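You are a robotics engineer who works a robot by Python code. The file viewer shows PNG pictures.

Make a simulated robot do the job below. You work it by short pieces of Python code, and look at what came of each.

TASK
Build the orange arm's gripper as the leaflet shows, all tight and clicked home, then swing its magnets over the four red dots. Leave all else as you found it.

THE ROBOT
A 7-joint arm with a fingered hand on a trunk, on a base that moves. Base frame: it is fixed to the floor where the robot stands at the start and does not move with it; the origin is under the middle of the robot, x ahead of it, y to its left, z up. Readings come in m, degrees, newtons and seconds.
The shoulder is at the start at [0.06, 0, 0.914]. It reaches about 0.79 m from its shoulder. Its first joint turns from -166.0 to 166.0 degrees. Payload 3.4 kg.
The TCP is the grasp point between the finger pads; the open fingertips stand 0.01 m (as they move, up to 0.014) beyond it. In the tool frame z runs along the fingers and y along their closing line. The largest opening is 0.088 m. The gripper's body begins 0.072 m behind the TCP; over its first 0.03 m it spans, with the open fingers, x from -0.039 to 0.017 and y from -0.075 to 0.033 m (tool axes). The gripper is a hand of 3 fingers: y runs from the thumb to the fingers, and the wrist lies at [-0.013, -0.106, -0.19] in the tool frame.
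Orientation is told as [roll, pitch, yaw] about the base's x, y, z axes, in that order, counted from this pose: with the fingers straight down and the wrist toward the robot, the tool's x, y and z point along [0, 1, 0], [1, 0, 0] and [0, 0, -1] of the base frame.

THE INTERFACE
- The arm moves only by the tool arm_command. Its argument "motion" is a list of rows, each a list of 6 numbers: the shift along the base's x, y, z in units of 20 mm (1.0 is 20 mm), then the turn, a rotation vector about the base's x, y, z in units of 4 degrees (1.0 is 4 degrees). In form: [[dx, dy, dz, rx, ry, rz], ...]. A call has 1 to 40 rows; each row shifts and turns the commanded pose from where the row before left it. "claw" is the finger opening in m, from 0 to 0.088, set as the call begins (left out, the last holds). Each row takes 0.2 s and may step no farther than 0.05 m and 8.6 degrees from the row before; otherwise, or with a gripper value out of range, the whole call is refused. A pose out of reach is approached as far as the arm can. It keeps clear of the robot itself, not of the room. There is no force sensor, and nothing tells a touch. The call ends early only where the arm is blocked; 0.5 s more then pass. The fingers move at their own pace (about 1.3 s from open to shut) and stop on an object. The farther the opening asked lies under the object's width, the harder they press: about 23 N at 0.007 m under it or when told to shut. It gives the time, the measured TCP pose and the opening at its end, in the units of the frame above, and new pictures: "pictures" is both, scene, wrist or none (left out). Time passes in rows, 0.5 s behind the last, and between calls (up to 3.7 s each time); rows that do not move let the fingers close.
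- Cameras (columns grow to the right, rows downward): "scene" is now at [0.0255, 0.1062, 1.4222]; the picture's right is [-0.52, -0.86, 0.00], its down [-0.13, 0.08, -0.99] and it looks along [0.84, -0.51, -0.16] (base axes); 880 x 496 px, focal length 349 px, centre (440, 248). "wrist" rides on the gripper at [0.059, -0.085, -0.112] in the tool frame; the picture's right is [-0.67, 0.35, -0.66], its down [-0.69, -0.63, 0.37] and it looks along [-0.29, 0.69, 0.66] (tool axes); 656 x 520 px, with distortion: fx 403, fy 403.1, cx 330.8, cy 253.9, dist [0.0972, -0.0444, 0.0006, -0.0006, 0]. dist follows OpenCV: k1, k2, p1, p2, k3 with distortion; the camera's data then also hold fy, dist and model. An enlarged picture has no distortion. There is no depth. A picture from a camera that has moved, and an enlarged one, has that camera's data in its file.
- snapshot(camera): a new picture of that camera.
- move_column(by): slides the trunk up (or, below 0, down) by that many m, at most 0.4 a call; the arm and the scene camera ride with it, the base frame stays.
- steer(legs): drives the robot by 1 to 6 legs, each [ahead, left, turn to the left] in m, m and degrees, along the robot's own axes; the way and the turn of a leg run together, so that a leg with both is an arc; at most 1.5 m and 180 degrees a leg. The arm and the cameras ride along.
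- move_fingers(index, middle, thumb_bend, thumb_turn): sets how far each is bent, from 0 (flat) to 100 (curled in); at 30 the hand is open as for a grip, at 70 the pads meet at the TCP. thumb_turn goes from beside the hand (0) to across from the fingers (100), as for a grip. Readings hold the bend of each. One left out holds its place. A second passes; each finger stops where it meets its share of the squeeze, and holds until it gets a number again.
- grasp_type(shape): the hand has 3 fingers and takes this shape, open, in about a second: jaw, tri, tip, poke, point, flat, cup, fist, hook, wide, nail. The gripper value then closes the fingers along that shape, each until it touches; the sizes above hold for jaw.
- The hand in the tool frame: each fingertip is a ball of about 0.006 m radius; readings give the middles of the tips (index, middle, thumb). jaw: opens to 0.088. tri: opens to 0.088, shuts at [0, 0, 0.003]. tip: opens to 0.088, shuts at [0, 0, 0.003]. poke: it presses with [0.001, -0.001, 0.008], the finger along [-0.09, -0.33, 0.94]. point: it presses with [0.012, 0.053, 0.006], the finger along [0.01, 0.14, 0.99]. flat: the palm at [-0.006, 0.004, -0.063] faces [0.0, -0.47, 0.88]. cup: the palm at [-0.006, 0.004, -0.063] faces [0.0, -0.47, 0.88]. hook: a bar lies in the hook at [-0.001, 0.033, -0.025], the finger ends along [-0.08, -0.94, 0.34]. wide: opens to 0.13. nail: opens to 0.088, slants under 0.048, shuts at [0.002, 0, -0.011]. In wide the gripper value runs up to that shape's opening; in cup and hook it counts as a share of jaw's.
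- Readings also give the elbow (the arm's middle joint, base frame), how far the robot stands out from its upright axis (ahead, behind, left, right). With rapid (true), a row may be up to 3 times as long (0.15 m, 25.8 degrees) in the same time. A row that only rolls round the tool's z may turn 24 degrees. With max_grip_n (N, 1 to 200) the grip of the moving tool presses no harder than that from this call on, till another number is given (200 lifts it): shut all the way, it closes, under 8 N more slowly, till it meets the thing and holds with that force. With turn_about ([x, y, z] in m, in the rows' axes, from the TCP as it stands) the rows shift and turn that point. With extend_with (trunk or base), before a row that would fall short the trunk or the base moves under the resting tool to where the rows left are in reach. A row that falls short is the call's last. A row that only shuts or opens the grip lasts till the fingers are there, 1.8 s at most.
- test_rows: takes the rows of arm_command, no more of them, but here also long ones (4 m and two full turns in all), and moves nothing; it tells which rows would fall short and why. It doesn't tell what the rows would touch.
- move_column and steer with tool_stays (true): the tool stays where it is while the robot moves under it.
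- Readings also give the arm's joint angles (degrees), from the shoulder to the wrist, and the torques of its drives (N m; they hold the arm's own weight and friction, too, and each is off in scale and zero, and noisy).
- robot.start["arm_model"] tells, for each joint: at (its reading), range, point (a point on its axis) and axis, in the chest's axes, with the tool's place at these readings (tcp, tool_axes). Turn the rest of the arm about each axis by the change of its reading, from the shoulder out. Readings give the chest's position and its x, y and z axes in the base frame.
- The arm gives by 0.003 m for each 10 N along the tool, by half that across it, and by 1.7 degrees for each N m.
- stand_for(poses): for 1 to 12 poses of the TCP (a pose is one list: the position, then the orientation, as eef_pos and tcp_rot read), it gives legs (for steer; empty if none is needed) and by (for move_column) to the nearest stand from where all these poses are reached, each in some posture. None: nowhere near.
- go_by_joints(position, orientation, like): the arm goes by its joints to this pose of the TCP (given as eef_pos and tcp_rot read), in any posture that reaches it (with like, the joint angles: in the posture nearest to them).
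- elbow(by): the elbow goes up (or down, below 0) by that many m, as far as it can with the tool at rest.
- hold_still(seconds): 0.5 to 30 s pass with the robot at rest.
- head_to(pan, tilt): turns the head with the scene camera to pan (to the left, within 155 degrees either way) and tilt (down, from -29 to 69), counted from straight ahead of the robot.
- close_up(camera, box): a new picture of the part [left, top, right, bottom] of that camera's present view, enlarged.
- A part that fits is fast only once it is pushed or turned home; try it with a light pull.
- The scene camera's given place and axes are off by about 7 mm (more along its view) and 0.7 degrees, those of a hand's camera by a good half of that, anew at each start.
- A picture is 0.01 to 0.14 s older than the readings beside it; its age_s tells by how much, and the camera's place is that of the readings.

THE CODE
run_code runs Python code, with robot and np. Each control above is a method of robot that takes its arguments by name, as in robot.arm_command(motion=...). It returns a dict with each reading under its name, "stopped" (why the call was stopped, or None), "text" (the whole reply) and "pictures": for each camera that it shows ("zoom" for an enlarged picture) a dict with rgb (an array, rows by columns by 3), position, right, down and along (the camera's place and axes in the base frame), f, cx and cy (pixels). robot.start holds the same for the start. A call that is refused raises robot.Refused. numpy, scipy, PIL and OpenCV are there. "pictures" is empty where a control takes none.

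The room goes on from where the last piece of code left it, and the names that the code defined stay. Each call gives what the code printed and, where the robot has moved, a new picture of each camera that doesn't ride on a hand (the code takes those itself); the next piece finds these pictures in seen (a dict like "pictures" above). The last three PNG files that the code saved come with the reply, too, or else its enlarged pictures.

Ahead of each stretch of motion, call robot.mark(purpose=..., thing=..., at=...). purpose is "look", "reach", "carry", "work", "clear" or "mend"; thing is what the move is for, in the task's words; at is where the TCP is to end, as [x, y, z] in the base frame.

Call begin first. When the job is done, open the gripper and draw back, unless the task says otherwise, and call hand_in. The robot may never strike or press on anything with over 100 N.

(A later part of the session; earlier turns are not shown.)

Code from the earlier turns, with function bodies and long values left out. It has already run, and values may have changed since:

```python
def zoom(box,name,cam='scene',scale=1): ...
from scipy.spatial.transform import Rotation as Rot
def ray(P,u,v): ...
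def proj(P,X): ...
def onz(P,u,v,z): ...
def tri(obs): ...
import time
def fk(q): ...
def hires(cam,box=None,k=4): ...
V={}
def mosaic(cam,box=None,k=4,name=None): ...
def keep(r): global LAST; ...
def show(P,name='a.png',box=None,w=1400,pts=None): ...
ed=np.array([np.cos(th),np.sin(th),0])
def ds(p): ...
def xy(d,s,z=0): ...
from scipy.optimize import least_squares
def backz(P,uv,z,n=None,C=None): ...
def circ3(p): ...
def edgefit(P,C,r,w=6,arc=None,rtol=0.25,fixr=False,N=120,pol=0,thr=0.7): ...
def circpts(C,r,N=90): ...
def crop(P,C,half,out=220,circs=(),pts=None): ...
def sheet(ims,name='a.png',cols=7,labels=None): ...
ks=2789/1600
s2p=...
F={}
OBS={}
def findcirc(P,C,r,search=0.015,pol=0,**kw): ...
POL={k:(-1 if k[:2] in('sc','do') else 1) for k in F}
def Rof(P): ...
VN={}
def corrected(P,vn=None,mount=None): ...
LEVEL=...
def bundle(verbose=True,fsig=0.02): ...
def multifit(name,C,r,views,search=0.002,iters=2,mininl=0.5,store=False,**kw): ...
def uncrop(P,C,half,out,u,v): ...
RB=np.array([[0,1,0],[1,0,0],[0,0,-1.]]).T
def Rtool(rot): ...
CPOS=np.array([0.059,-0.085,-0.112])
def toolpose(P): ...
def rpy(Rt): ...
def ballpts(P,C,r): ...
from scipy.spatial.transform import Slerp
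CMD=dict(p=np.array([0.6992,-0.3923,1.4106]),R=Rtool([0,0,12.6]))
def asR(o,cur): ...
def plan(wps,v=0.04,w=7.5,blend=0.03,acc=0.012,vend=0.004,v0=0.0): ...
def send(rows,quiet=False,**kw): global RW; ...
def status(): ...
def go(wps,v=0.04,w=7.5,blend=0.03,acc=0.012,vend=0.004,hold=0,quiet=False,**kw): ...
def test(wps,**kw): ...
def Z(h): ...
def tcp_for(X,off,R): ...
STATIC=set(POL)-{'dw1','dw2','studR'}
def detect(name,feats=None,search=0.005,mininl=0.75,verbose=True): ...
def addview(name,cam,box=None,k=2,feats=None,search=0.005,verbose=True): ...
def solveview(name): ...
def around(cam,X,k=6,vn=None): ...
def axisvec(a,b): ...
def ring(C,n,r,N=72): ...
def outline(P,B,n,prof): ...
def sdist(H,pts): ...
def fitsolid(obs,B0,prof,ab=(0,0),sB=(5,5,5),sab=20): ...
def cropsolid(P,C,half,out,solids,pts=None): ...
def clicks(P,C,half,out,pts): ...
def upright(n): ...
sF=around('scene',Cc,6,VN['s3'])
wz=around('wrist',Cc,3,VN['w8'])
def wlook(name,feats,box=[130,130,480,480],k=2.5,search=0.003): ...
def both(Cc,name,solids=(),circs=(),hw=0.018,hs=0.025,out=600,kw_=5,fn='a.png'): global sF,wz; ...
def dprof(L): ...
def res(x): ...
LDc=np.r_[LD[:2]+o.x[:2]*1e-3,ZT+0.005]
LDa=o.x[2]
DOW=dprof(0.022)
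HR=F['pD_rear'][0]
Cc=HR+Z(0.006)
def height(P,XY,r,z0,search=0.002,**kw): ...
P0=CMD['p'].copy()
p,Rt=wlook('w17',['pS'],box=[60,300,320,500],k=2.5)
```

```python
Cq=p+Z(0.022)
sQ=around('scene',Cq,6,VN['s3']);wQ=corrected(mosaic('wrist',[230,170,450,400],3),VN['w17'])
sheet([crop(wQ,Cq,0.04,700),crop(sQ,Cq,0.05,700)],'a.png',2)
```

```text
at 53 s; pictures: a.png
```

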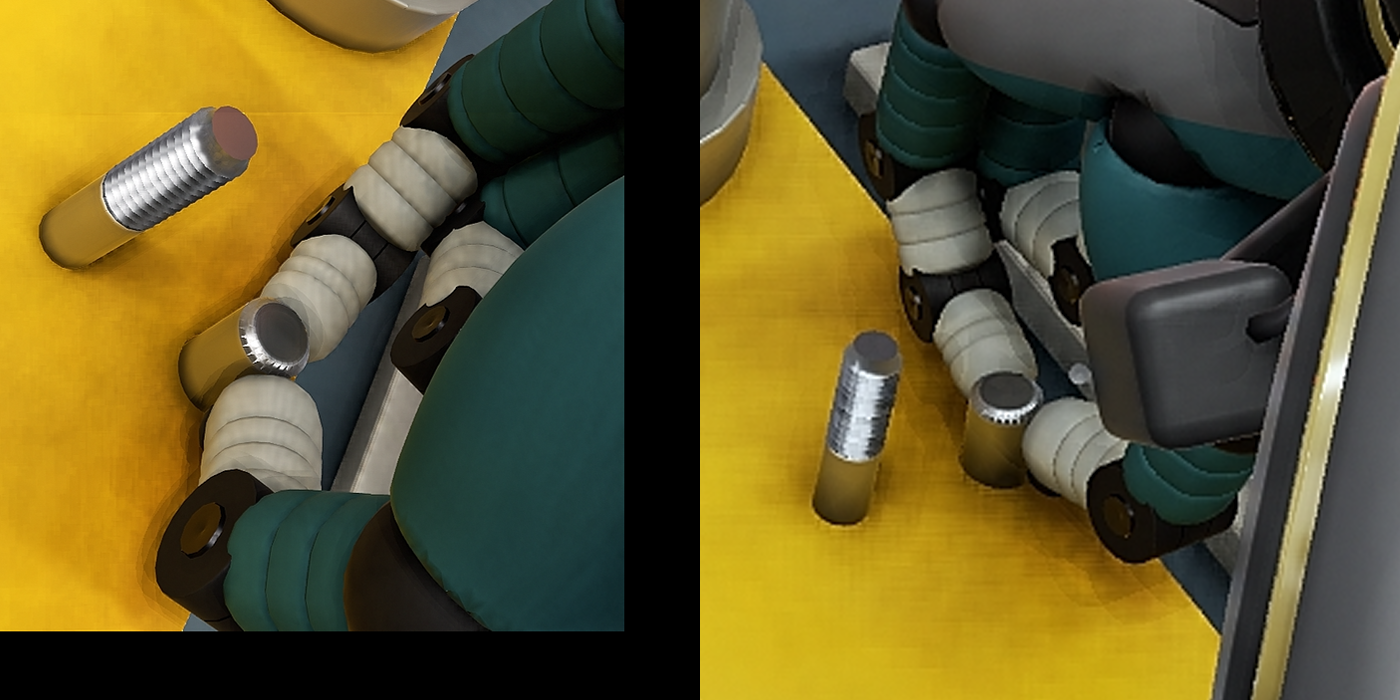

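```python
for k,(a,b) in {'thumbDIP':((201,527),(1118,518)),'idxDIP':((322,208),(912,297)),'idxPIP':((433,90),(876,160)),'midDIP':((428,320),(1067,282)),'thumbtip':((262,430),(1070,443)),'dowel':((280,333),(1007,388)),'stud':((235,133),(875,348))}.items():
    X,e=tri([(wQ,*uncrop(wQ,Cq,0.04,700,*a)),(sQ,*uncrop(sQ,Cq,0.05,700,*b))]);print(k,(Rt.T@(X-p)*1e3).round(1),round(e[0]*1e3,2),X)
robot.mark(purpose='clear',thing='dowel',at=list(np.r_[P0[:2],1.06]))
go([np.r_[P0[:2],0.996]],v=0.002,acc=0.002,vend=0.002,quiet=True)
send([[0.]*6],claw=0.02,quiet=True)
go([np.r_[P0[:2],1.03],np.r_[P0[:2],1.07]-0.02*ed],v=0.02,acc=0.008,vend=0.01)
p,Rt=wlook('w18',['pS','pD_front','red3','sc1','sc2'],box=[0,150,450,520],k=2)
both(HR+Z(0.006),'w18',[(HR-Z(0.010),Z(1.),DOW)],hw=0.018,hs=0.018,out=400)
print(height(sF,HR,0.0036,HR[2]+0.012,rtol=0.1),height(wz,HR,0.0036,HR[2]+0.012,rtol=0.1))
```

```text
thumbDIP [  4.3 -26.2 -15.6] 0.2 [ 0.7759 -0.4867  1.0145]
idxDIP [  6.   23.9 -12.6] 0.2 [ 0.8244 -0.4741  1.0114]
idxPIP [  8.   35.8 -29.5] 0.05 [ 0.8356 -0.4696  1.0282]
midDIP [ -2.6   3.3 -30.9] 0.26 [ 0.8062 -0.4869  1.0297]
thumbtip [  2.3 -11.4 -15.2] 0.11 [ 0.7908 -0.4854  1.014 ]
dowel [  6.2  -0.7 -17. ] 0.29 [ 0.8004 -0.4793  1.0158]
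stud [ 29.2   0.1 -32.4] 0.15 [ 0.7962 -0.4567  1.0313]
t 57.1 cmd [ 0.7818 -0.4886  1.07  ] [-0.   0.  12.6] | eef-cmd [ 1.6 -1.4  0.2] cam-cmd [ 1.9 -0.7 -0.6] [ 0.08  0.05 -0.03] gap 0.0203 bend [71.0, 93.0, 50.0, 100.0]
   q [24.1, 9.8, -20.5, 103.0, 40.3, 46.5, -66.4] tq [0.55, -6.85, -0.5, -5.72, 0.25, -0.2, 0.21] trunk 0.023 tips [[2.1, 15.8, -10.5], [-6.4, -3.6, -39.3], [0.3, -16.8, -11.6]]
w18 noise [-0.4  -0.24 -0.12 -0.01  0.01 -0.  ] res {'pS': 0.01}
w18 true-cmd [ 1.49 -1.   -0.76] [ 0.08  0.06 -0.04]
(np.float64(1.012), np.float64(0.54), np.float64(4.15), np.float64(0.67)) (np.float64(1.01249), np.float64(0.14), np.float64(3.72), np.float64(0.76))
at 57 s; pictures: scene, a.png
```

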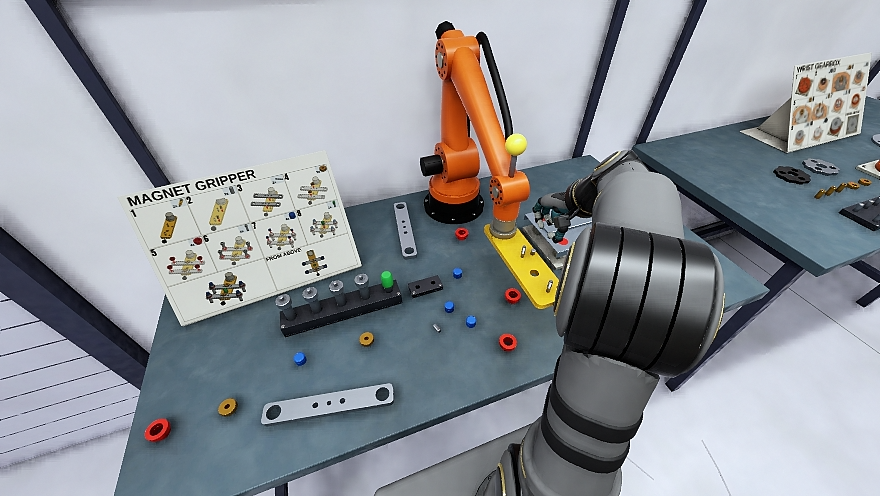

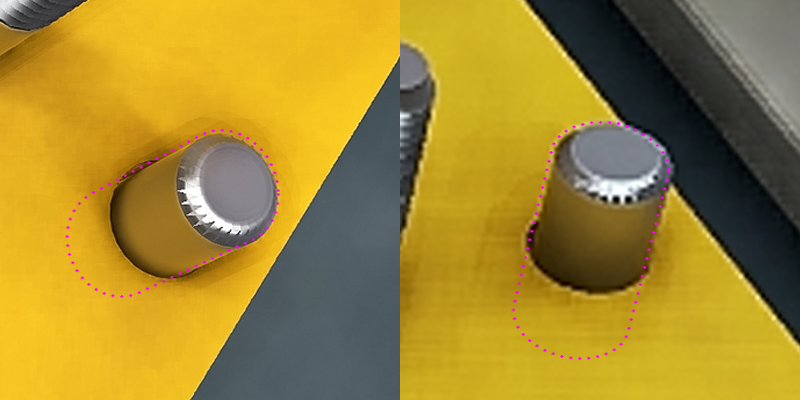

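```python
HF=F['pD_front'][0]
Sx=corrected(mosaic('scene',[400,255,545,360],6),VN['s3']);V['s18']=Sx
CAPS={}
for k in ('cap2','cap3','cap4'):
    C=onz(V['s2'],*(np.array(s2p[k])*ks),0.880);o=findcirc(Sx,C,0.009,0.005);print(k,o['C'],o['r'],o['inl'],ds(o['C']));CAPS[k]=o['C']
# plate edges
for uv in ((318,77),(192,398)): print(ds(onz(wz,*uncrop(wz,HR+Z(0.006),0.018,400,*( (400,58) if uv[0]==318 else uv)),HR[2])))
print(ds(HR),ds(HF))
nl=np.array([np.cos(np.radians(LDa)),np.sin(np.radians(LDa)),0])
Rp=Rtool([0,0,LDa-90]);print(Rp[:,0],nl)
NAIL=np.array([0.0022,0.0005,-0.0045])   # x,y of the pinch; z of the nails' underside
pick=tcp_for(np.r_[(LDc+0.005*nl)[:2],0.8606],NAIL,Rp);print(pick)
Rpl=Rot.from_euler('z',-3,degrees=True).as_matrix()@Rot.from_euler('x',88,degrees=True).as_matrix()@RB;print(Rpl,rpy(Rpl))
place=tcp_for(HF+Z(0.02),[0.0022,0.0005,-0.0095],Rpl)
rows=plan([(xy(0.19,0.62,1.05),Rtool([0,0,-30])),(pick+Z(0.08),Rp),(pick,Rp),(pick+Z(0.12),Rp),(place+Z(0.08),Rpl),(place,Rpl)],v=0.09,w=16,acc=0.05,vend=0.03)
print(len(rows),robot.test_rows(motion=rows)['text'])
sheet([cropsolid(Sx,LDc,0.05,500,[(LDc-0.011*nl,nl,DOW)])],'a.png',1)
```

```text
cap2 [ 0.7809 -0.2981  0.88  ] 0.009368568236086894 0.5166666666666667 [0.2344 0.6352 0.88  ]
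cap3 [ 0.7347 -0.3404  0.88  ] 0.009345437798507371 0.5583333333333333 [0.1801 0.6663 0.88  ]
cap4 [ 0.8811 -0.3348  0.88  ] 0.009299425577888364 0.6333333333333333 [0.3241 0.693  0.88  ]
[0.216  0.7979 1.0004]
[0.2029 0.8291 1.0004]
[0.2145 0.8182 1.0004] [0.1145 0.8176 1.0004]
[0.8951 0.4459 0.    ] [0.8951 0.4459 0.    ]
[ 0.7332 -0.2609  0.8561]
[[ 0.0018  0.9986  0.0523]
 [ 0.0349 -0.0523  0.998 ]
 [ 0.9994  0.     -0.0349]] [88.  0. -3.]
15 every row is in reach
fingertips at the last pose, as now bent (base frame): [[0.721, -0.504, 1.02], [0.7, -0.534, 1.012], [0.688, -0.505, 1.019]]
at 57 s; pictures: scene, a.png
```

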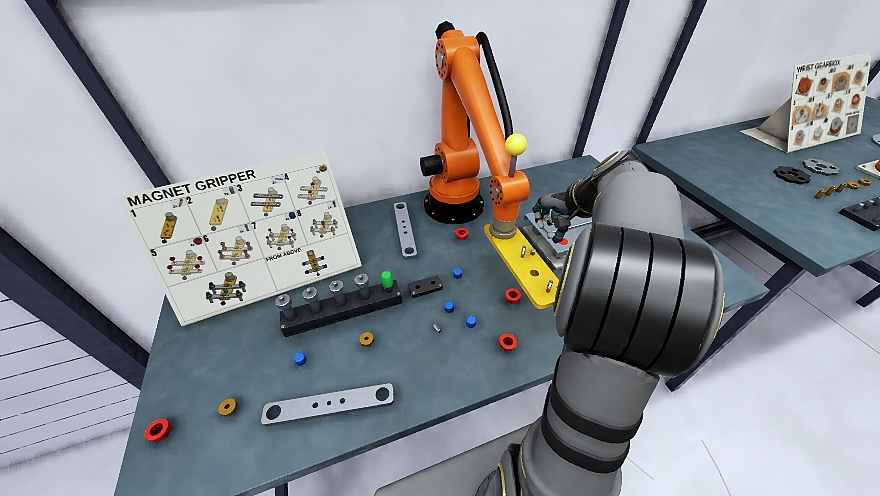

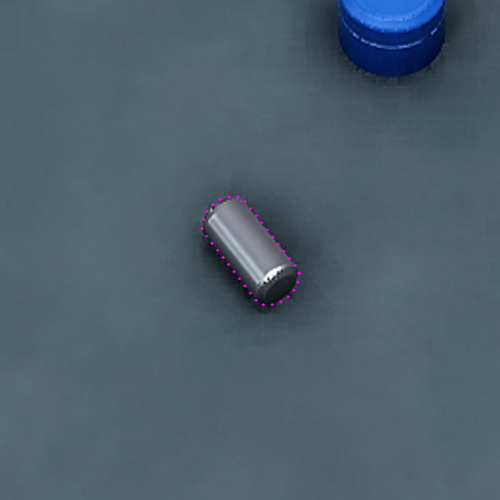

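```python
robot.mark(purpose='mend',thing='dowel',at=list(pick))
go([(xy(0.19,0.66,1.06),Rtool([0,0,-30])),(pick+Z(0.07),Rp),(pick+Z(0.018),Rp)],blend=0.04,claw=0.02,vend=0.003)
p,Rt=wlook('w19',['pS','pD_front','red3','red2','sc1','sc2','red4','dot1','sc3'],box=[0,0,656,520],k=1.9,search=0.008)
show(V['w19'],'b.png',w=900)
both(LDc+Z(0.008),'w19',[(LDc-0.011*nl,nl,DOW)],hw=0.03,hs=0.04,out=500,kw_=3.5)
```

```text
t 61.2 cmd [ 0.7332 -0.2609  0.8741] [  0.    0.  -63.5] | eef-cmd [ 1.  -1.7 -0.9] cam-cmd [ 0.2 -1.7 -0.1] [0.13 0.24 0.26] gap 0.0203 bend [71.0, 93.0, 50.0, 100.0]
   q [1.2, 30.4, 17.0, 117.2, -61.6, 53.9, 136.7] tq [1.13, -9.28, 0.29, -3.76, -0.23, 0.21, 0.16] trunk 0.023 tips [[2.1, 15.8, -10.5], [-6.4, -3.6, -39.3], [0.3, -16.8, -11.6]]
w19 noise [ 3.43  3.55  0.03  0.07 -0.06  0.04] res {'red3': 0.07, 'sc1': 0.02, 'sc2': 0.08}
w19 true-cmd [ 3.76  1.96 -0.19] [0.21 0.19 0.3 ]
at 61 s; pictures: scene, b.png, a.png
```

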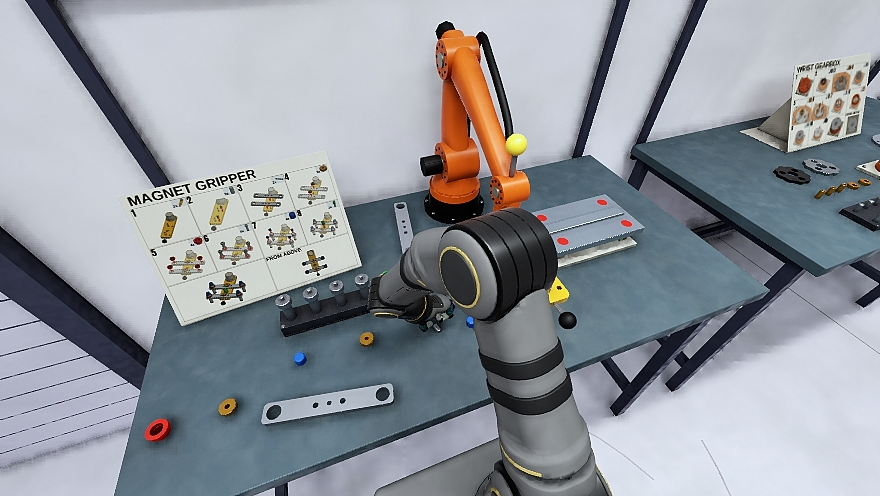

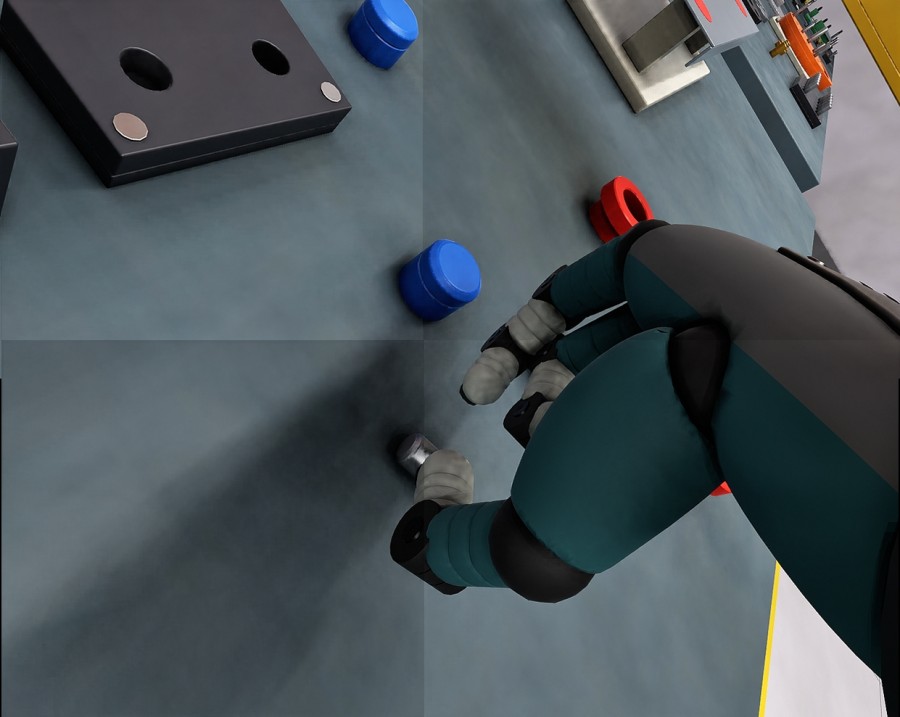

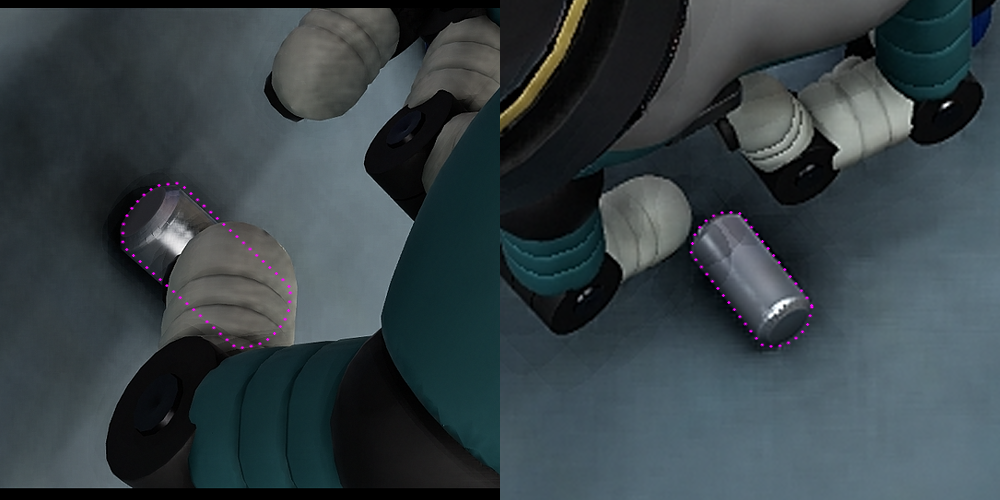

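```python
Cq=LDc+Z(0.008)
for k,(a,b) in {'thumbtip':((233,283),(648,217)),'thumbDIP(L/R faces)':((157,405),(590,297))}.items():
    X,e=tri([(wz,*uncrop(wz,Cq,0.03,500,*a)),(sF,*uncrop(sF,Cq,0.04,500,*b))]);print(k,(Rt.T@(X-p)*1e3).round(1),round(e[0]*1e3,2))
thumb_uv=(uncrop(wz,Cq,0.03,500,233,283),uncrop(sF,Cq,0.04,500,648,217))
old={k:F[k][0].copy() for k in F};Pold=V['w19'];camoff=Rof(Pold).T@(p+Rt@NAIL-Pold['position'])
for v,k in list(OBS):
    if v in ('w9','w12','w13','w14','w15','w16','w17','w4'): OBS.pop((v,k))
SIG={'scene':(0.6,0.03),'wrist':(0.7,0.07)}
sd=bundle(verbose=True)
sh=np.mean([F[k][0]-old[k] for k in sd],0);print('shift',sh*1e3,{k:((F[k][0]-old[k]-sh)*1e3).round(1).tolist() for k in ('sc1','pS','b1L','b2F')},sd['sc1'])
for k in F:
    if k not in sd: F[k][0]=F[k][0]+sh
LDc=LDc+sh
for k in CAPS: CAPS[k]=CAPS[k]+sh
p,Rt=toolpose(V['w19']);NAIL=Rt.T@(V['w19']['position']+Rof(V['w19'])@camoff-p);print('NAIL',NAIL*1e3,'true-cmd',(p-CMD['p'])*1e3)
```

```text
thumbtip [  0.2 -13.4 -12.3] 0.02
thumbDIP(L/R faces) [ -2.1 -25.5  -4.3] 0.41
chi2/n 0.10807074070755991
scene [-3.73 -0.44  6.6  -0.35 -0.15  0.58 -0.  ] [0.98 1.77 1.92 0.03 0.05 0.05 0.02]
wrist [-1.86  2.34 -5.56 -0.52  0.38  0.4   0.  ] [1.62 1.01 1.71 0.05 0.04 0.06 0.02]
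s0 [-0.27 -0.02 -0.12  0.    0.    0.  ] n 21 rms mm 0.04 worst sc3 0.09
s1 [-0.26 -0.03  0.07 -0.01 -0.   -0.  ] n 24 rms mm 0.03 worst b2c 0.06
s2 [ 0.4   0.09 -0.03  0.01  0.    0.  ] n 23 rms mm 0.03 worst red2 0.06
s3 [ 0.14  0.12  0.07  0.   -0.    0.  ] n 7 rms mm 0.02 worst sc2 0.04
w0 [ 0.45  0.4  -0.15  0.02 -0.   -0.01] n 15 rms mm 0.04 worst sc1 0.08
w1 [-0.15 -0.34 -0.03 -0.03  0.09  0.02] n 15 rms mm 0.07 worst sc1 0.12
w10 [-0.2  -0.74  0.29 -0.02 -0.01 -0.03] n 3 rms mm 0.01 worst b2n 0.01
w11 [ 0.54  0.49  0.27  0.01 -0.02  0.02] n 2 rms mm 0.01 worst pD_rear 0.02
w18 [-0.6  -0.35 -0.17 -0.01  0.02 -0.01] n 1 rms mm 0.01 worst pS 0.01
w19 [ 0.16  0.12 -0.5   0.03 -0.01  0.01] n 3 rms mm 0.04 worst sc2 0.05
w2 [ 0.38 -0.13  0.08 -0.04 -0.05 -0.03] n 14 rms mm 0.04 worst red4 0.06
w3 [-0.08  0.12 -0.32  0.01 -0.01  0.05] n 7 rms mm 0.01 worst sc2 0.01
w5 [ 0.12 -0.2   0.59 -0.   -0.01 -0.02] n 3 rms mm 0.01 worst sc3 0.01
w6 [-1.41  0.36  0.17  0.04 -0.05  0.01] n 7 rms mm 0.03 worst sc2 0.05
w7 [ 0.17 -0.35 -0.44  0.02  0.01 -0.03] n 3 rms mm 0.03 worst sc2 0.04
w8 [ 0.6   0.39  0.24  0.   -0.01 -0.  ] n 6 rms mm 0.01 worst b2f 0.02
shift [-3.7289  0.763   0.4268] {'sc1': [-0.0, -0.1, -0.0], 'pS': [-0.7, -0.0, 0.1], 'b1L': [0.5, 0.7, -0.0], 'b2F': [0.3, -1.0, -0.0]} [0.6123 0.613  2.3971]
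NAIL [ 3.8793 -3.6216 -5.3036] true-cmd [ 0.3447 -1.5462 -0.6383]
at 61 s; pictures: none, as the robot has not moved
```

```python
ZT=F['b1L'][0][2]-0.012;print(ZT)
VN['s3']
HR=F['pD_rear'][0];HF=F['pD_front'][0]
err=p-CMD['p']
pick=tcp_for(np.r_[(LDc+0.005*nl)[:2],ZT],[0.003,-0.002,-0.005],Rp)-err-Z(0.0008);print(pick)
go([np.r_[pick[:2],pick[2]+0.010],pick],v=0.005,acc=0.003,vend=0.002,blend=0.003)
send([[0.]*6],claw=0.0,max_grip_n=5)
p,Rt=wlook('w20',['sc1','sc2','red3'],box=[0,0,520,260],k=2,search=0.003)
both(LDc+Z(0.003),'w20',[(LDc-0.011*nl,nl,DOW)],hw=0.022,hs=0.03,out=500,kw_=4)
```

```text
0.8609399398802426
[ 0.7296 -0.2612  0.8558]
t 62.5 cmd [ 0.7296 -0.2612  0.8558] [  0.    0.  -63.5] | eef-cmd [ 2.1 -1.5  1.1] cam-cmd [ 1.3 -0.9 -0. ] [0.16 0.2  0.21] gap 0.0203 bend [71.0, 93.0, 50.0, 100.0]
   q [0.0, 33.1, 15.9, 117.4, -63.8, 52.5, 140.0] tq [0.29, -9.19, 0.55, -2.98, -0.23, 0.1, 0.22] trunk 0.023 tips [[2.1, 15.8, -10.5], [-6.4, -3.6, -39.3], [0.3, -16.8, -11.6]]
t 64.1 cmd [ 0.7296 -0.2612  0.8558] [  0.    0.  -63.5] | eef-cmd [ 1.7 -1.5  0.8] cam-cmd [ 1.  -0.9 -0.3] [0.16 0.22 0.22] gap 0.005 bend [75.0, 97.0, 50.0, 100.0]
   q [0.0, 33.1, 15.9, 117.5, -63.8, 52.4, 140.0] tq [0.6, -9.21, 0.62, -3.19, -0.19, 0.23, 0.16] trunk 0.023 tips [[3.2, 7.4, -9.9], [-7.2, -3.1, -44.8], [2.4, -11.6, -12.2]]
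w20 noise [-0.03 -0.67 -0.17 -0.02 -0.01  0.05] res {'sc1': 0.03, 'sc2': 0.04, 'red3': 0.04}
w20 true-cmd [ 1.05 -1.59 -0.44] [0.14 0.22 0.26]
at 64 s; pictures: scene, a.png
```

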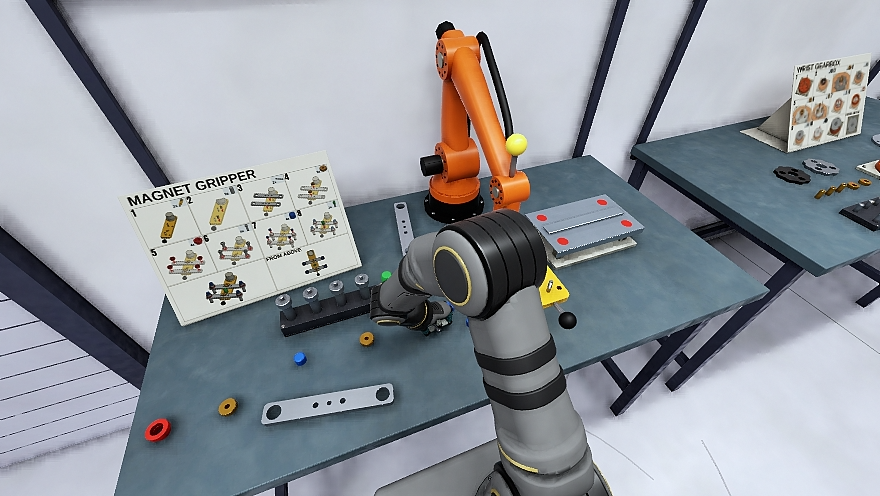

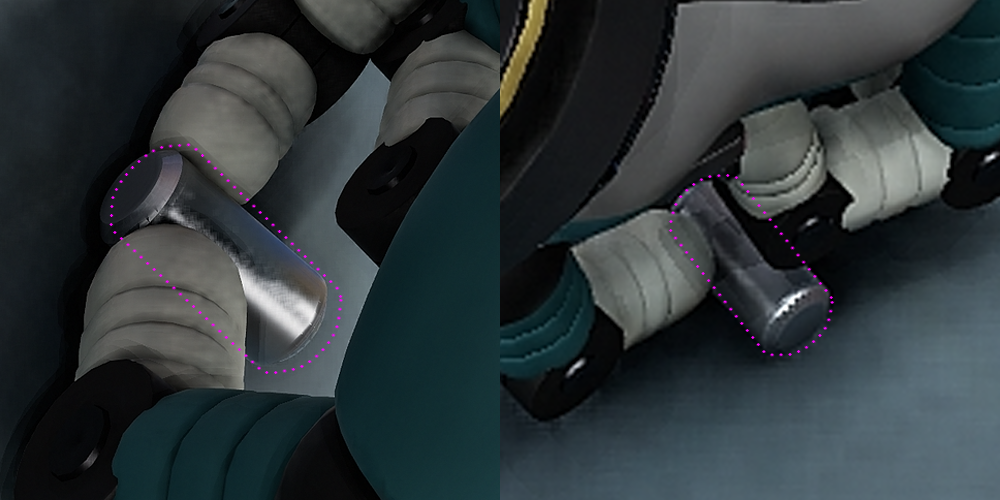

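```python
Lt=Rt.T@(LDc-p);nt=Rt.T@nl
robot.mark(purpose='carry',thing='dowel',at=list(HF+Z(0.01)))
go([CMD['p']+Z(0.04)],v=0.008,acc=0.004,vend=0.006)
p,Rt=wlook('w21',['sc1','sc2','red3'],box=[0,0,520,260],k=2,search=0.003)
Cc=p+Rt@Lt;n0=Rt@nt
both(Cc,'w21',[(Cc-0.011*n0,n0,DOW)],hw=0.018,hs=0.02,out=600,kw_=5)
```

```text
t 65.8 cmd [ 0.7296 -0.2612  0.8958] [  0.    0.  -63.5] | eef-cmd [ 1.1 -0.9 -0.6] cam-cmd [-0.1  0.4  1. ] [0.13 0.32 0.22] gap 0.0046 bend [75.0, 99.0, 50.0, 100.0]
   q [1.4, 26.1, 17.6, 118.4, -58.5, 55.1, 133.5] tq [0.72, -8.76, 0.61, -3.94, -0.22, 0.29, 0.16] trunk 0.023 tips [[3.1, 6.2, -9.9], [-7.1, -2.6, -46.8], [2.4, -11.6, -12.2]]
w21 noise [ 0.27 -1.53 -1.17  0.05 -0.01  0.05] res {'sc1': 0.04, 'sc2': 0.06, 'red3': 0.13}
w21 true-cmd [ 0.28 -1.07 -0.3 ] [0.18 0.31 0.27]
at 66 s; pictures: scene, a.png
```

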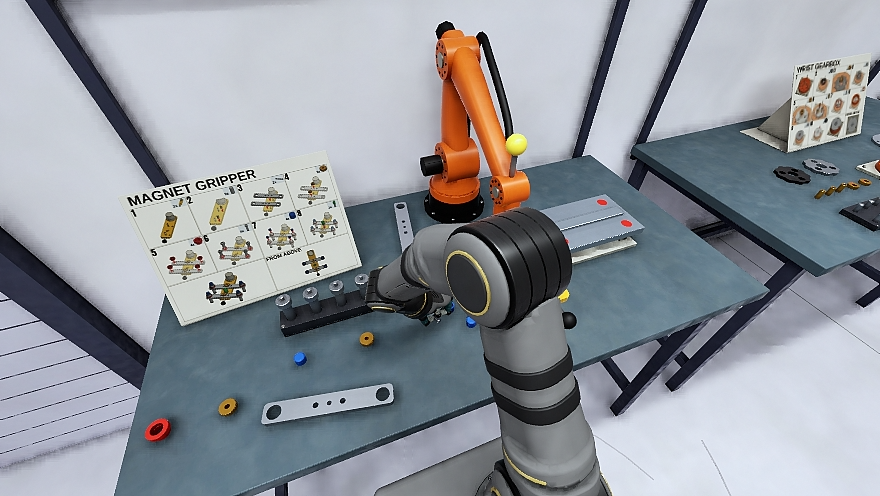

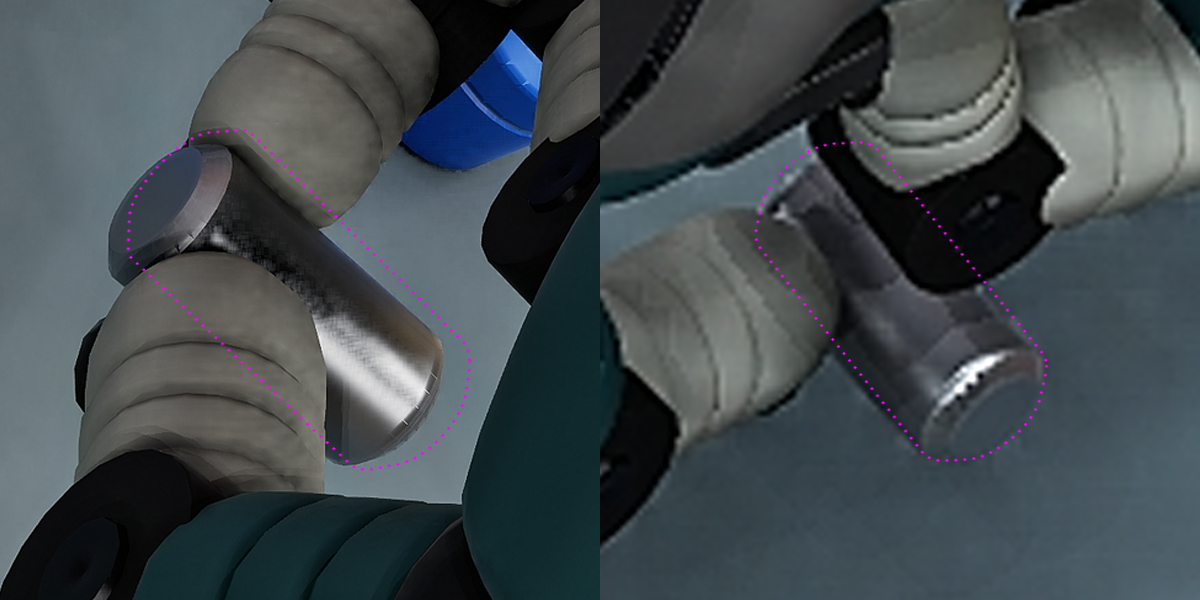

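```python
def fitrod(obs,B0,n0,L0=0.0215,sL=1.0,sB=5):
    u=np.cross(n0,[0.3,0.2,0.93]) if abs(n0[2])<0.8 else np.cross(n0,[0,1.,0]);u/=np.linalg.norm(u);v=np.cross(n0,u)
    def un(x):
        n=n0+np.radians(x[3])*u+np.radians(x[4])*v;return B0+x[:3]*1e-3,n/np.linalg.norm(n),L0+x[5]*1e-3
    def res(x):
        B,n,L=un(x)
        return np.r_[np.concatenate([sdist(outline(P,B,n,dprof(L)),pts)*np.linalg.norm(B-P['position'])/P['f']/0.00012 for P,pts in obs]),x[:3]/sB,x[3:5]/20,x[5]/sL]
    o=least_squares(res,np.full(6,0.01),loss='soft_l1');sd=np.sqrt(np.diag(np.linalg.inv(o.jac.T@o.jac)))
    return (*un(o.x),sd.round(2),np.sqrt((o.fun**2).mean()))
ow=clicks(wz,Cc,0.018,600,[(108,250),(111,220),(135,180),(165,156),(195,144),(228,148),(300,213),(370,275),(436,337),(443,362),(433,402),(405,440),(370,460),(342,465),(327,454),(115,278)])
os_=clicks(sF,Cc,0.02,600,[(757,208),(785,178),(815,160),(850,365),(918,448),(945,461),(985,454),(1025,420),(1043,375),(1034,348),(990,293)])
B,n,L,sd,rms=fitrod([(wz,ow),(sF,os_)],Cc-0.011*n0,n0);print(B,n,L,sd,rms)
Bt=Rt.T@(B-p);nt=Rt.T@n;print(Bt*1e3,nt)
DOW=dprof(L)
sheet([cropsolid(wz,Cc,0.018,400,[(B,n,DOW)]),cropsolid(sF,Cc,0.02,400,[(B,n,DOW)])],'a.png',2)
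Rpl=Rot.from_euler('z',-3,degrees=True).as_matrix()@Rot.from_euler('x',90,degrees=True).as_matrix()@RB
Rpl=upright(Rpl@nt)@Rpl;print(rpy(Rpl))
hov=tcp_for(HF+Z(0.010),Bt,Rpl)
Rm=Slerp([0,1],Rot.from_matrix([CMD['R'],Rpl]))(0.5).as_matrix()
wps=[CMD['p']+Z(0.08),(xy(0.15,0.70,1.10),Rm),(hov+Z(0.07),Rpl),(hov,Rpl)]
for pp,R in [(xy(0.15,0.70,1.10),Rm),(hov+Z(0.07),Rpl),(hov,Rpl)]: print(ds(pp),'wrist',ds(pp+R@[-0.013,-0.106,-0.19]),'cam',ds(pp+R@CPOS))
test(wps,v=0.03,w=7,acc=0.008)
```

```text
[ 0.7177 -0.2664  0.9052] [0.8587 0.5122 0.0153] 0.021311466289298427 [0.07 0.12 0.17 0.64 0.89 0.09] 1.013989781527125
[-12.7869  -1.8233  -9.6205] [ 0.9973 -0.071  -0.0184]
[88.9452  4.069  -3.0375]
[0.15 0.7  1.1 ] wrist [-0.0009  0.7449  1.2507] cam [0.0892 0.6862 1.2392]
[0.1155 0.8071 1.0934] wrist [-0.0385  0.9613  1.0914] cam [0.008  0.892  1.1603]
[0.1155 0.8071 1.0234] wrist [-0.0385  0.9613  1.0214] cam [0.008  0.892  1.0903]
23 every row is in reach
fingertips at the last pose, as now bent (base frame): [[0.71, -0.503, 1.026], [0.698, -0.54, 1.017], [0.693, -0.504, 1.026]]
at 66 s; pictures: scene, a.png
```

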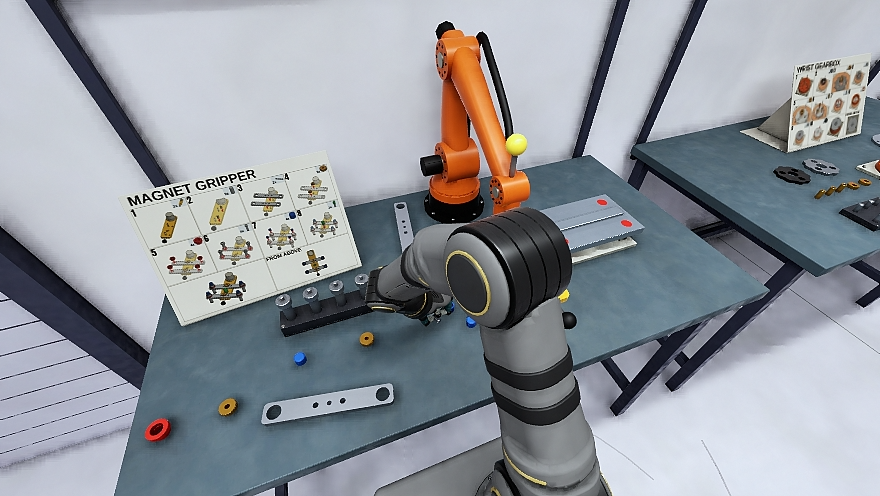

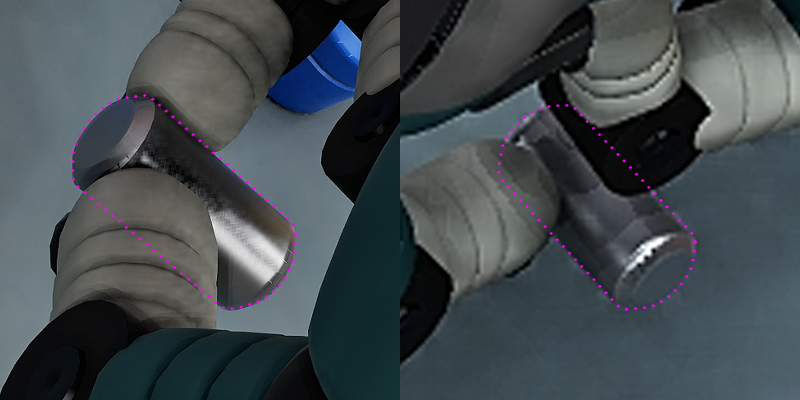

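```python
DOW=dprof(0.021)
go(wps,v=0.03,w=7,acc=0.008,vend=0.003)
p,Rt=wlook('w22',['pS','pD_front','red3','red2','sc1','sc2','sc3','sc4','b2N'],box=[0,0,656,520],k=1.9,search=0.004)
Bp=p+Rt@Bt;n0=Rt@nt;Cc=Bp+Z(0.004);print((Bp-HF)*1e3,n0)
both(Cc,'w22',[(Bp,n0,DOW)],hw=0.022,hs=0.025,out=600,kw_=4)
show(V['w22'],'b.png',w=800)
```

```text
t 70.9 cmd [ 0.7026 -0.4919  1.0234] [88.9  4.1 -3. ] | eef-cmd [ 2.  -2.2 -1.1] cam-cmd [ 1.9 -1.9 -1.3] [-0.31  0.05 -0.03] gap 0.0042 bend [75.0, 100.0, 50.0, 100.0]
   q [-62.7, -71.8, -116.4, 100.9, 25.8, 63.6, -27.5] tq [0.96, 9.56, 5.93, -1.13, 0.54, 0.23, 0.22] trunk 0.023 tips [[2.9, 5.9, -10.9], [-6.8, -2.1, -47.9], [2.4, -11.6, -12.2]]
w22 true-cmd [ 1.91 -1.9  -1.26] [-0.31  0.05 -0.03]
[ 1.8967 -1.9625  8.793 ] [0.0009 0.0055 1.    ]
at 71 s; pictures: scene, a.png, b.png
```

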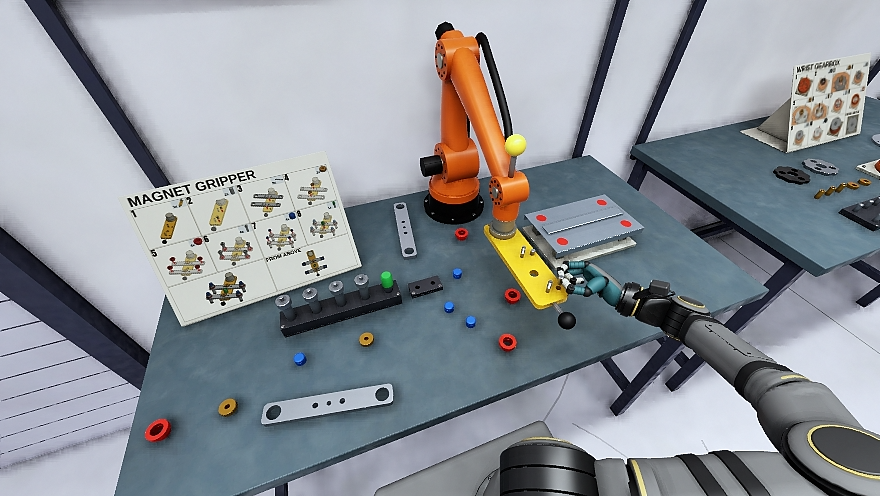

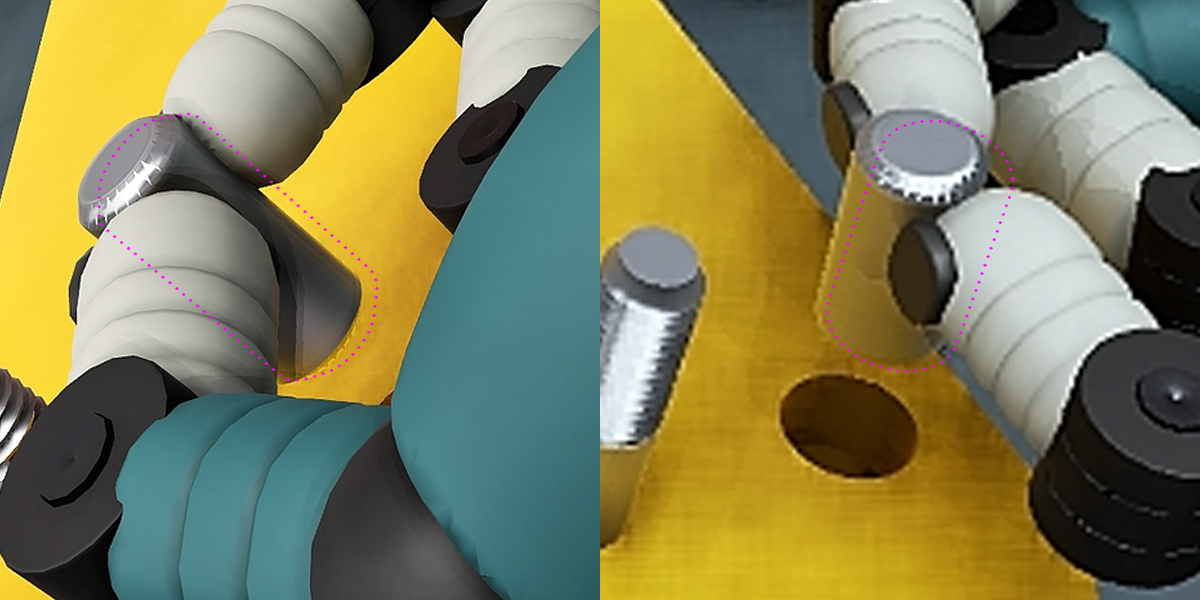

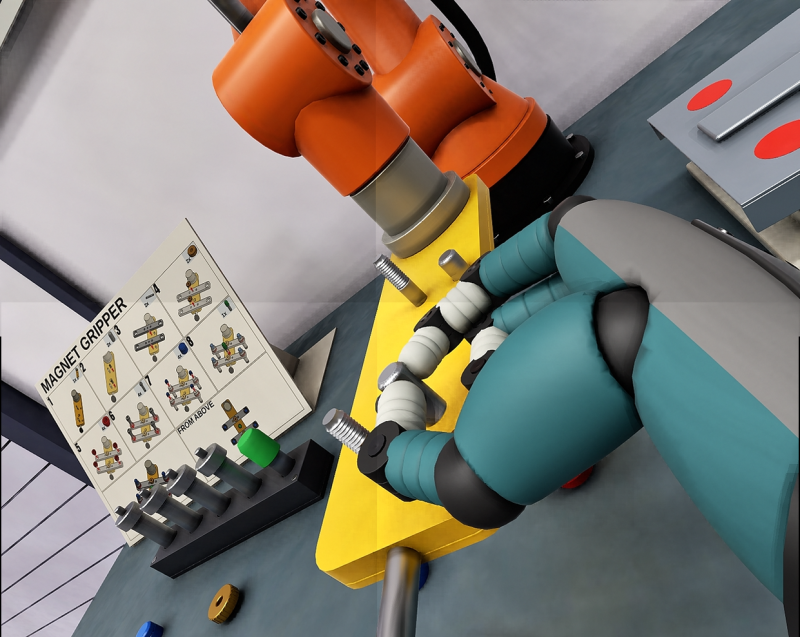

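```python
STATIC|={'dot2','dot3','dot4'}
addview('s22','scene',[400,190,650,350],6,feats=['dot1','dot2','dot3','dot4','pS','pD_front','red2','red3','red4','sc1','sc2','b2N','b2F','b2c'],search=0.002);solveview('s22')
eL=(F['pS'][0]-(HR+HF)/2);eL/=np.linalg.norm(eL);print('left',eL,np.linalg.norm(F['pS'][0]-(HR+HF)/2),np.linalg.norm(HR-HF))
for k,H in (('studR',HR),('studF',HF)):
    C=H+0.025*eL+Z(0.031);print(k,C,height(V['s22'],C,0.003,C[2],rtol=0.15));F[k]=[C,0.003]
ims=[crop(V['w22'],F[k][0],0.012,250,[F[k]]) for k in ('studR','studF')]+[crop(V['w22'],F[k][0],0.03,250,[F[k]]) for k in ('dot1','dot4')]+[crop(V['s22'],F[k][0],0.008,250,[F[k]]) for k in ('studR','studF')]
sheet(ims,'a.png',6)
ow=clicks(wz,Cc,0.022,600,[(80,188),(95,152),(125,126),(160,114),(182,118),(275,200),(358,277),(361,300),(348,340),(320,370),(290,383),(80,218)])
os_=clicks(sF,Cc,0.025,600,[(858,135),(875,116),(910,108),(955,115),(985,150),(988,175),(840,220),(817,315),(828,342),(860,360),(900,363),(930,356)])
B,n,L,sd,rms=fitrod([(wz,ow),(sF,os_)],Bp,n0,L0=0.021,sL=0.2);print((B-HF)*1e3,n,L,sd,rms)
```

```text
s22 [('dot1', [-0.0, 0.1]), ('dot2', [-1.2, -1.9]), ('dot3', [-1.5, -1.6]), ('dot4', [-1.0, -1.1]), ('pS', [-0.1, 0.1]), ('pD_front', [-0.0, 0.1]), ('red2', [-0.1, 0.1]), ('red3', [-0.1, 0.1]), ('red4', [-0.1, 0.1]), ('sc1', [-0.0, 0.1]), ('sc2', [-0.1, 0.1]), ('b2N', [-0.0, 0.1]), ('b2c', [0.0, 0.1])]
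s22 noise [ 0.32 -0.28 -0.61 -0.01 -0.02  0.05] res {'dot1': 0.36, 'dot2': 2.33, 'dot3': 2.27, 'dot4': 1.43, 'pS': 0.09, 'pD_front': 0.15, 'red2': 0.16, 'red3': 0.09, 'red4': 0.13, 'sc1': 0.05, 'sc2': 0.03, 'b2N': 0.05, 'b2c': 0.16}
left [-0.2118  0.9773  0.0001] 0.02501158057495834 0.10008892184682176
studR [ 0.7919 -0.456   1.0319] (np.float64(1.03196), np.float64(0.15), np.float64(2.93), np.float64(0.92))
studF [ 0.6941 -0.4772  1.0319] (np.float64(1.0321), np.float64(0.06), np.float64(2.96), np.float64(0.98))
[ 1.6701 -1.0908  9.2444] [0.0507 0.0517 0.9974] 0.02123887589589547 [0.19 0.1  0.09 0.72 0.41 0.12] 1.7219164279008066
at 71 s; pictures: a.png
```

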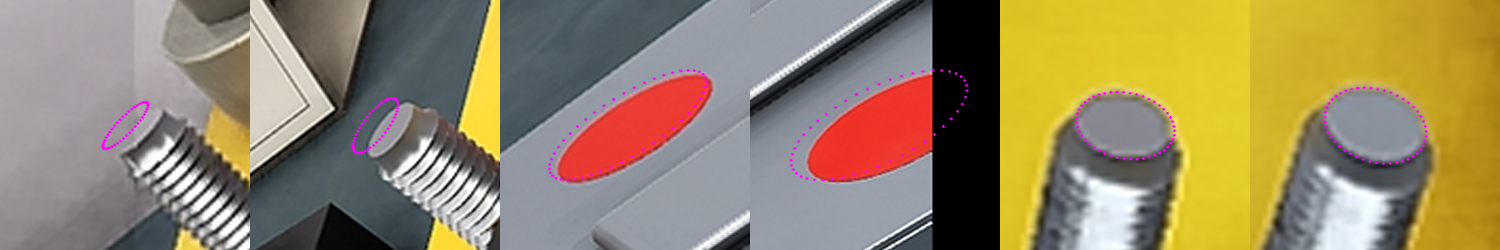

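```python
OBS['w22','studR']=uncrop(V['w22'],F['studR'][0],0.012,250,143,131)
OBS['w22','studF']=uncrop(V['w22'],F['studF'][0],0.012,250,144,131)
o=findcirc(V['w22'],F['dot1'][0],F['dot1'][1],0.004);print(o['inl']);OBS['w22','dot1']=o['uv']
POL['studF']=0
for v in ('s22','s0','s1','s2','w2','w11','w18'):
    for k in ('studR','studF'):
        o=findcirc(V[v],F[k][0],0.00295,0.0008,rtol=0.08)
        if o and o['inl']>0.8 and abs(o['r']-0.00295)<0.00015: OBS[v,k]=o['uv'];print(v,k,((o['C']-F[k][0])*1e3).round(2))
LEVEL+=[['studR','studF'],['dot1','dot2','dot3','dot4']]
t0=time.time();old={k:F[k][0].copy() for k in F};sd=bundle();print(time.time()-t0)
sh=np.mean([F[k][0]-old[k] for k in sd if k[:3]!='dot'],0);print('shift',sh*1e3,sd['sc1'])
for k in F:
    if k not in sd: F[k][0]=F[k][0]+sh
for k in CAPS: CAPS[k]=CAPS[k]+sh
HR=F['pD_rear'][0];HF=F['pD_front'][0];ZT=F['b1L'][0][2]-0.012;print(HR,HF,ZT)
wz=corrected(wz,VN['w22']);sF=corrected(sF,VN['s22'])
B,n,L,sd,rms=fitrod([(wz,ow),(sF,os_)],Bp,n0,L0=0.021,sL=0.2);print((B-HF)*1e3,n,L,sd,rms)
p,Rt=toolpose(V['w22']);print((p-CMD['p'])*1e3)
```

```text
1.0
s22 studR [0.12 0.11 0.  ]
s22 studF [ 0.15 -0.04  0.  ]
s1 studF [ 0.01 -0.06  0.  ]
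s2 studR [ 0.07 -0.02  0.  ]
w2 studF [-0.02 -0.02  0.  ]
w11 studR [-0.    0.04  0.  ]
w18 studR [-0.06 -0.02  0.  ]
chi2/n 0.11444510386602856
scene [-4.09  0.2   8.06 -0.35 -0.15  0.58 -0.  ] [0.72 0.61 0.83 0.02 0.04 0.04 0.02]
wrist [-2.77  2.36 -4.37 -0.5   0.37  0.4   0.  ] [0.47 0.43 0.52 0.04 0.04 0.05 0.02]
s0 [-0.34 -0.01 -0.05 -0.    0.   -0.  ] n 21 rms mm 0.04 worst sc3 0.09
s1 [-0.34 -0.01  0.07 -0.01  0.   -0.  ] n 25 rms mm 0.03 worst sc2 0.07
s2 [ 0.31  0.1  -0.02  0.01  0.    0.  ] n 24 rms mm 0.03 worst red2 0.06
s22 [ 0.3   0.   -0.08  0.   -0.    0.  ] n 15 rms mm 0.03 worst b2c 0.04
s3 [ 0.09  0.12  0.05  0.   -0.   -0.  ] n 7 rms mm 0.02 worst sc1 0.03
w0 [ 0.48  0.37 -0.16  0.01 -0.   -0.02] n 15 rms mm 0.04 worst sc1 0.09
w1 [-0.13 -0.39 -0.09 -0.04  0.1   0.02] n 15 rms mm 0.07 worst sc1 0.12
w10 [-0.23 -0.77  0.37 -0.02 -0.02 -0.04] n 3 rms mm 0.01 worst b2N 0.02
w11 [ 0.56  0.52  0.38  0.02 -0.02  0.01] n 3 rms mm 0.01 worst pD_rear 0.02
w18 [-0.63 -0.3   0.08 -0.01  0.02  0.  ] n 2 rms mm 0.02 worst pS 0.02
w19 [ 0.11  0.82 -0.38  0.03 -0.   -0.  ] n 3 rms mm 0.04 worst red3 0.06
w2 [ 0.49 -0.21  0.04 -0.04 -0.04 -0.03] n 15 rms mm 0.04 worst red2 0.08
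w20 [-0.07  0.04 -0.04 -0.02  0.    0.03] n 3 rms mm 0.02 worst sc2 0.03
w21 [ 0.21 -0.83 -1.04  0.05 -0.01  0.03] n 3 rms mm 0.06 worst red3 0.09
w22 [-0.23  0.06  0.06 -0.01  0.01 -0.01] n 3 rms mm 0.02 worst dot1 0.02
w3 [-0.1   0.09 -0.21  0.01 -0.01  0.04] n 7 rms mm 0.01 worst b2F 0.01
w5 [ 0.1  -0.22  0.71 -0.   -0.01 -0.02] n 3 rms mm 0.01 worst sc2 0.01
w6 [-1.44  0.33  0.26  0.04 -0.05  0.01] n 7 rms mm 0.03 worst sc2 0.06
w7 [ 0.27 -0.16 -0.26  0.03  0.   -0.04] n 3 rms mm 0.03 worst sc2 0.04
w8 [ 0.58  0.37  0.34  0.   -0.01 -0.01] n 6 rms mm 0.01 worst b2f 0.02
23.94125509262085
shift [ 0.3842  0.3641 -1.2192] [0.3969 0.3504 0.5809]
[ 0.7976 -0.48    0.9996] [ 0.6998 -0.5012  0.9996] 0.8597380609333518
[ 0.991  -0.3268 10.9068] [0.0518 0.041  0.9978] 0.021174926929200064 [0.14 0.1  0.1  0.57 0.44 0.11] 1.1931214285298413
[ 1.6902 -1.853  -1.2266]
at 71 s; pictures: none, as the robot has not moved
```

```python
Bc=CMD['R'].T@(B-CMD['p']);R1=upright(n)@CMD['R']
robot.mark(purpose='work',thing='dowel',at=list(HF-Z(0.006)-R1@Bc))
go([(HF+Z(0.003)-R1@Bc,R1),(HF-Z(0.006)-R1@Bc,R1)],v=0.003,w=1.5,acc=0.002,vend=0.002,blend=0.002)
both(HF+Z(0.006),'none',[(HF-Z(0.006),Z(1.),DOW)],hw=0.022,hs=0.025,out=500,kw_=4)
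```

```text
t 73.2 cmd [ 0.7009 -0.4922  1.0069] [91.4  1.2 -2.9] | eef-cmd [ 1.9 -0.8 -0.6] cam-cmd [ 2.5 -0.3 -0.3] [-0.35  0.34 -0.13] gap 0.0042 bend [75.0, 100.0, 50.0, 100.0]
   q [-64.8, -73.4, -120.6, 99.7, 29.7, 65.9, -33.5] tq [0.19, 9.06, 5.59, -0.84, 0.47, 0.18, 0.13] trunk 0.023 tips [[2.9, 5.9, -10.9], [-6.8, -2.1, -47.9], [2.4, -11.6, -12.2]]
at 73 s; pictures: scene, a.png
```

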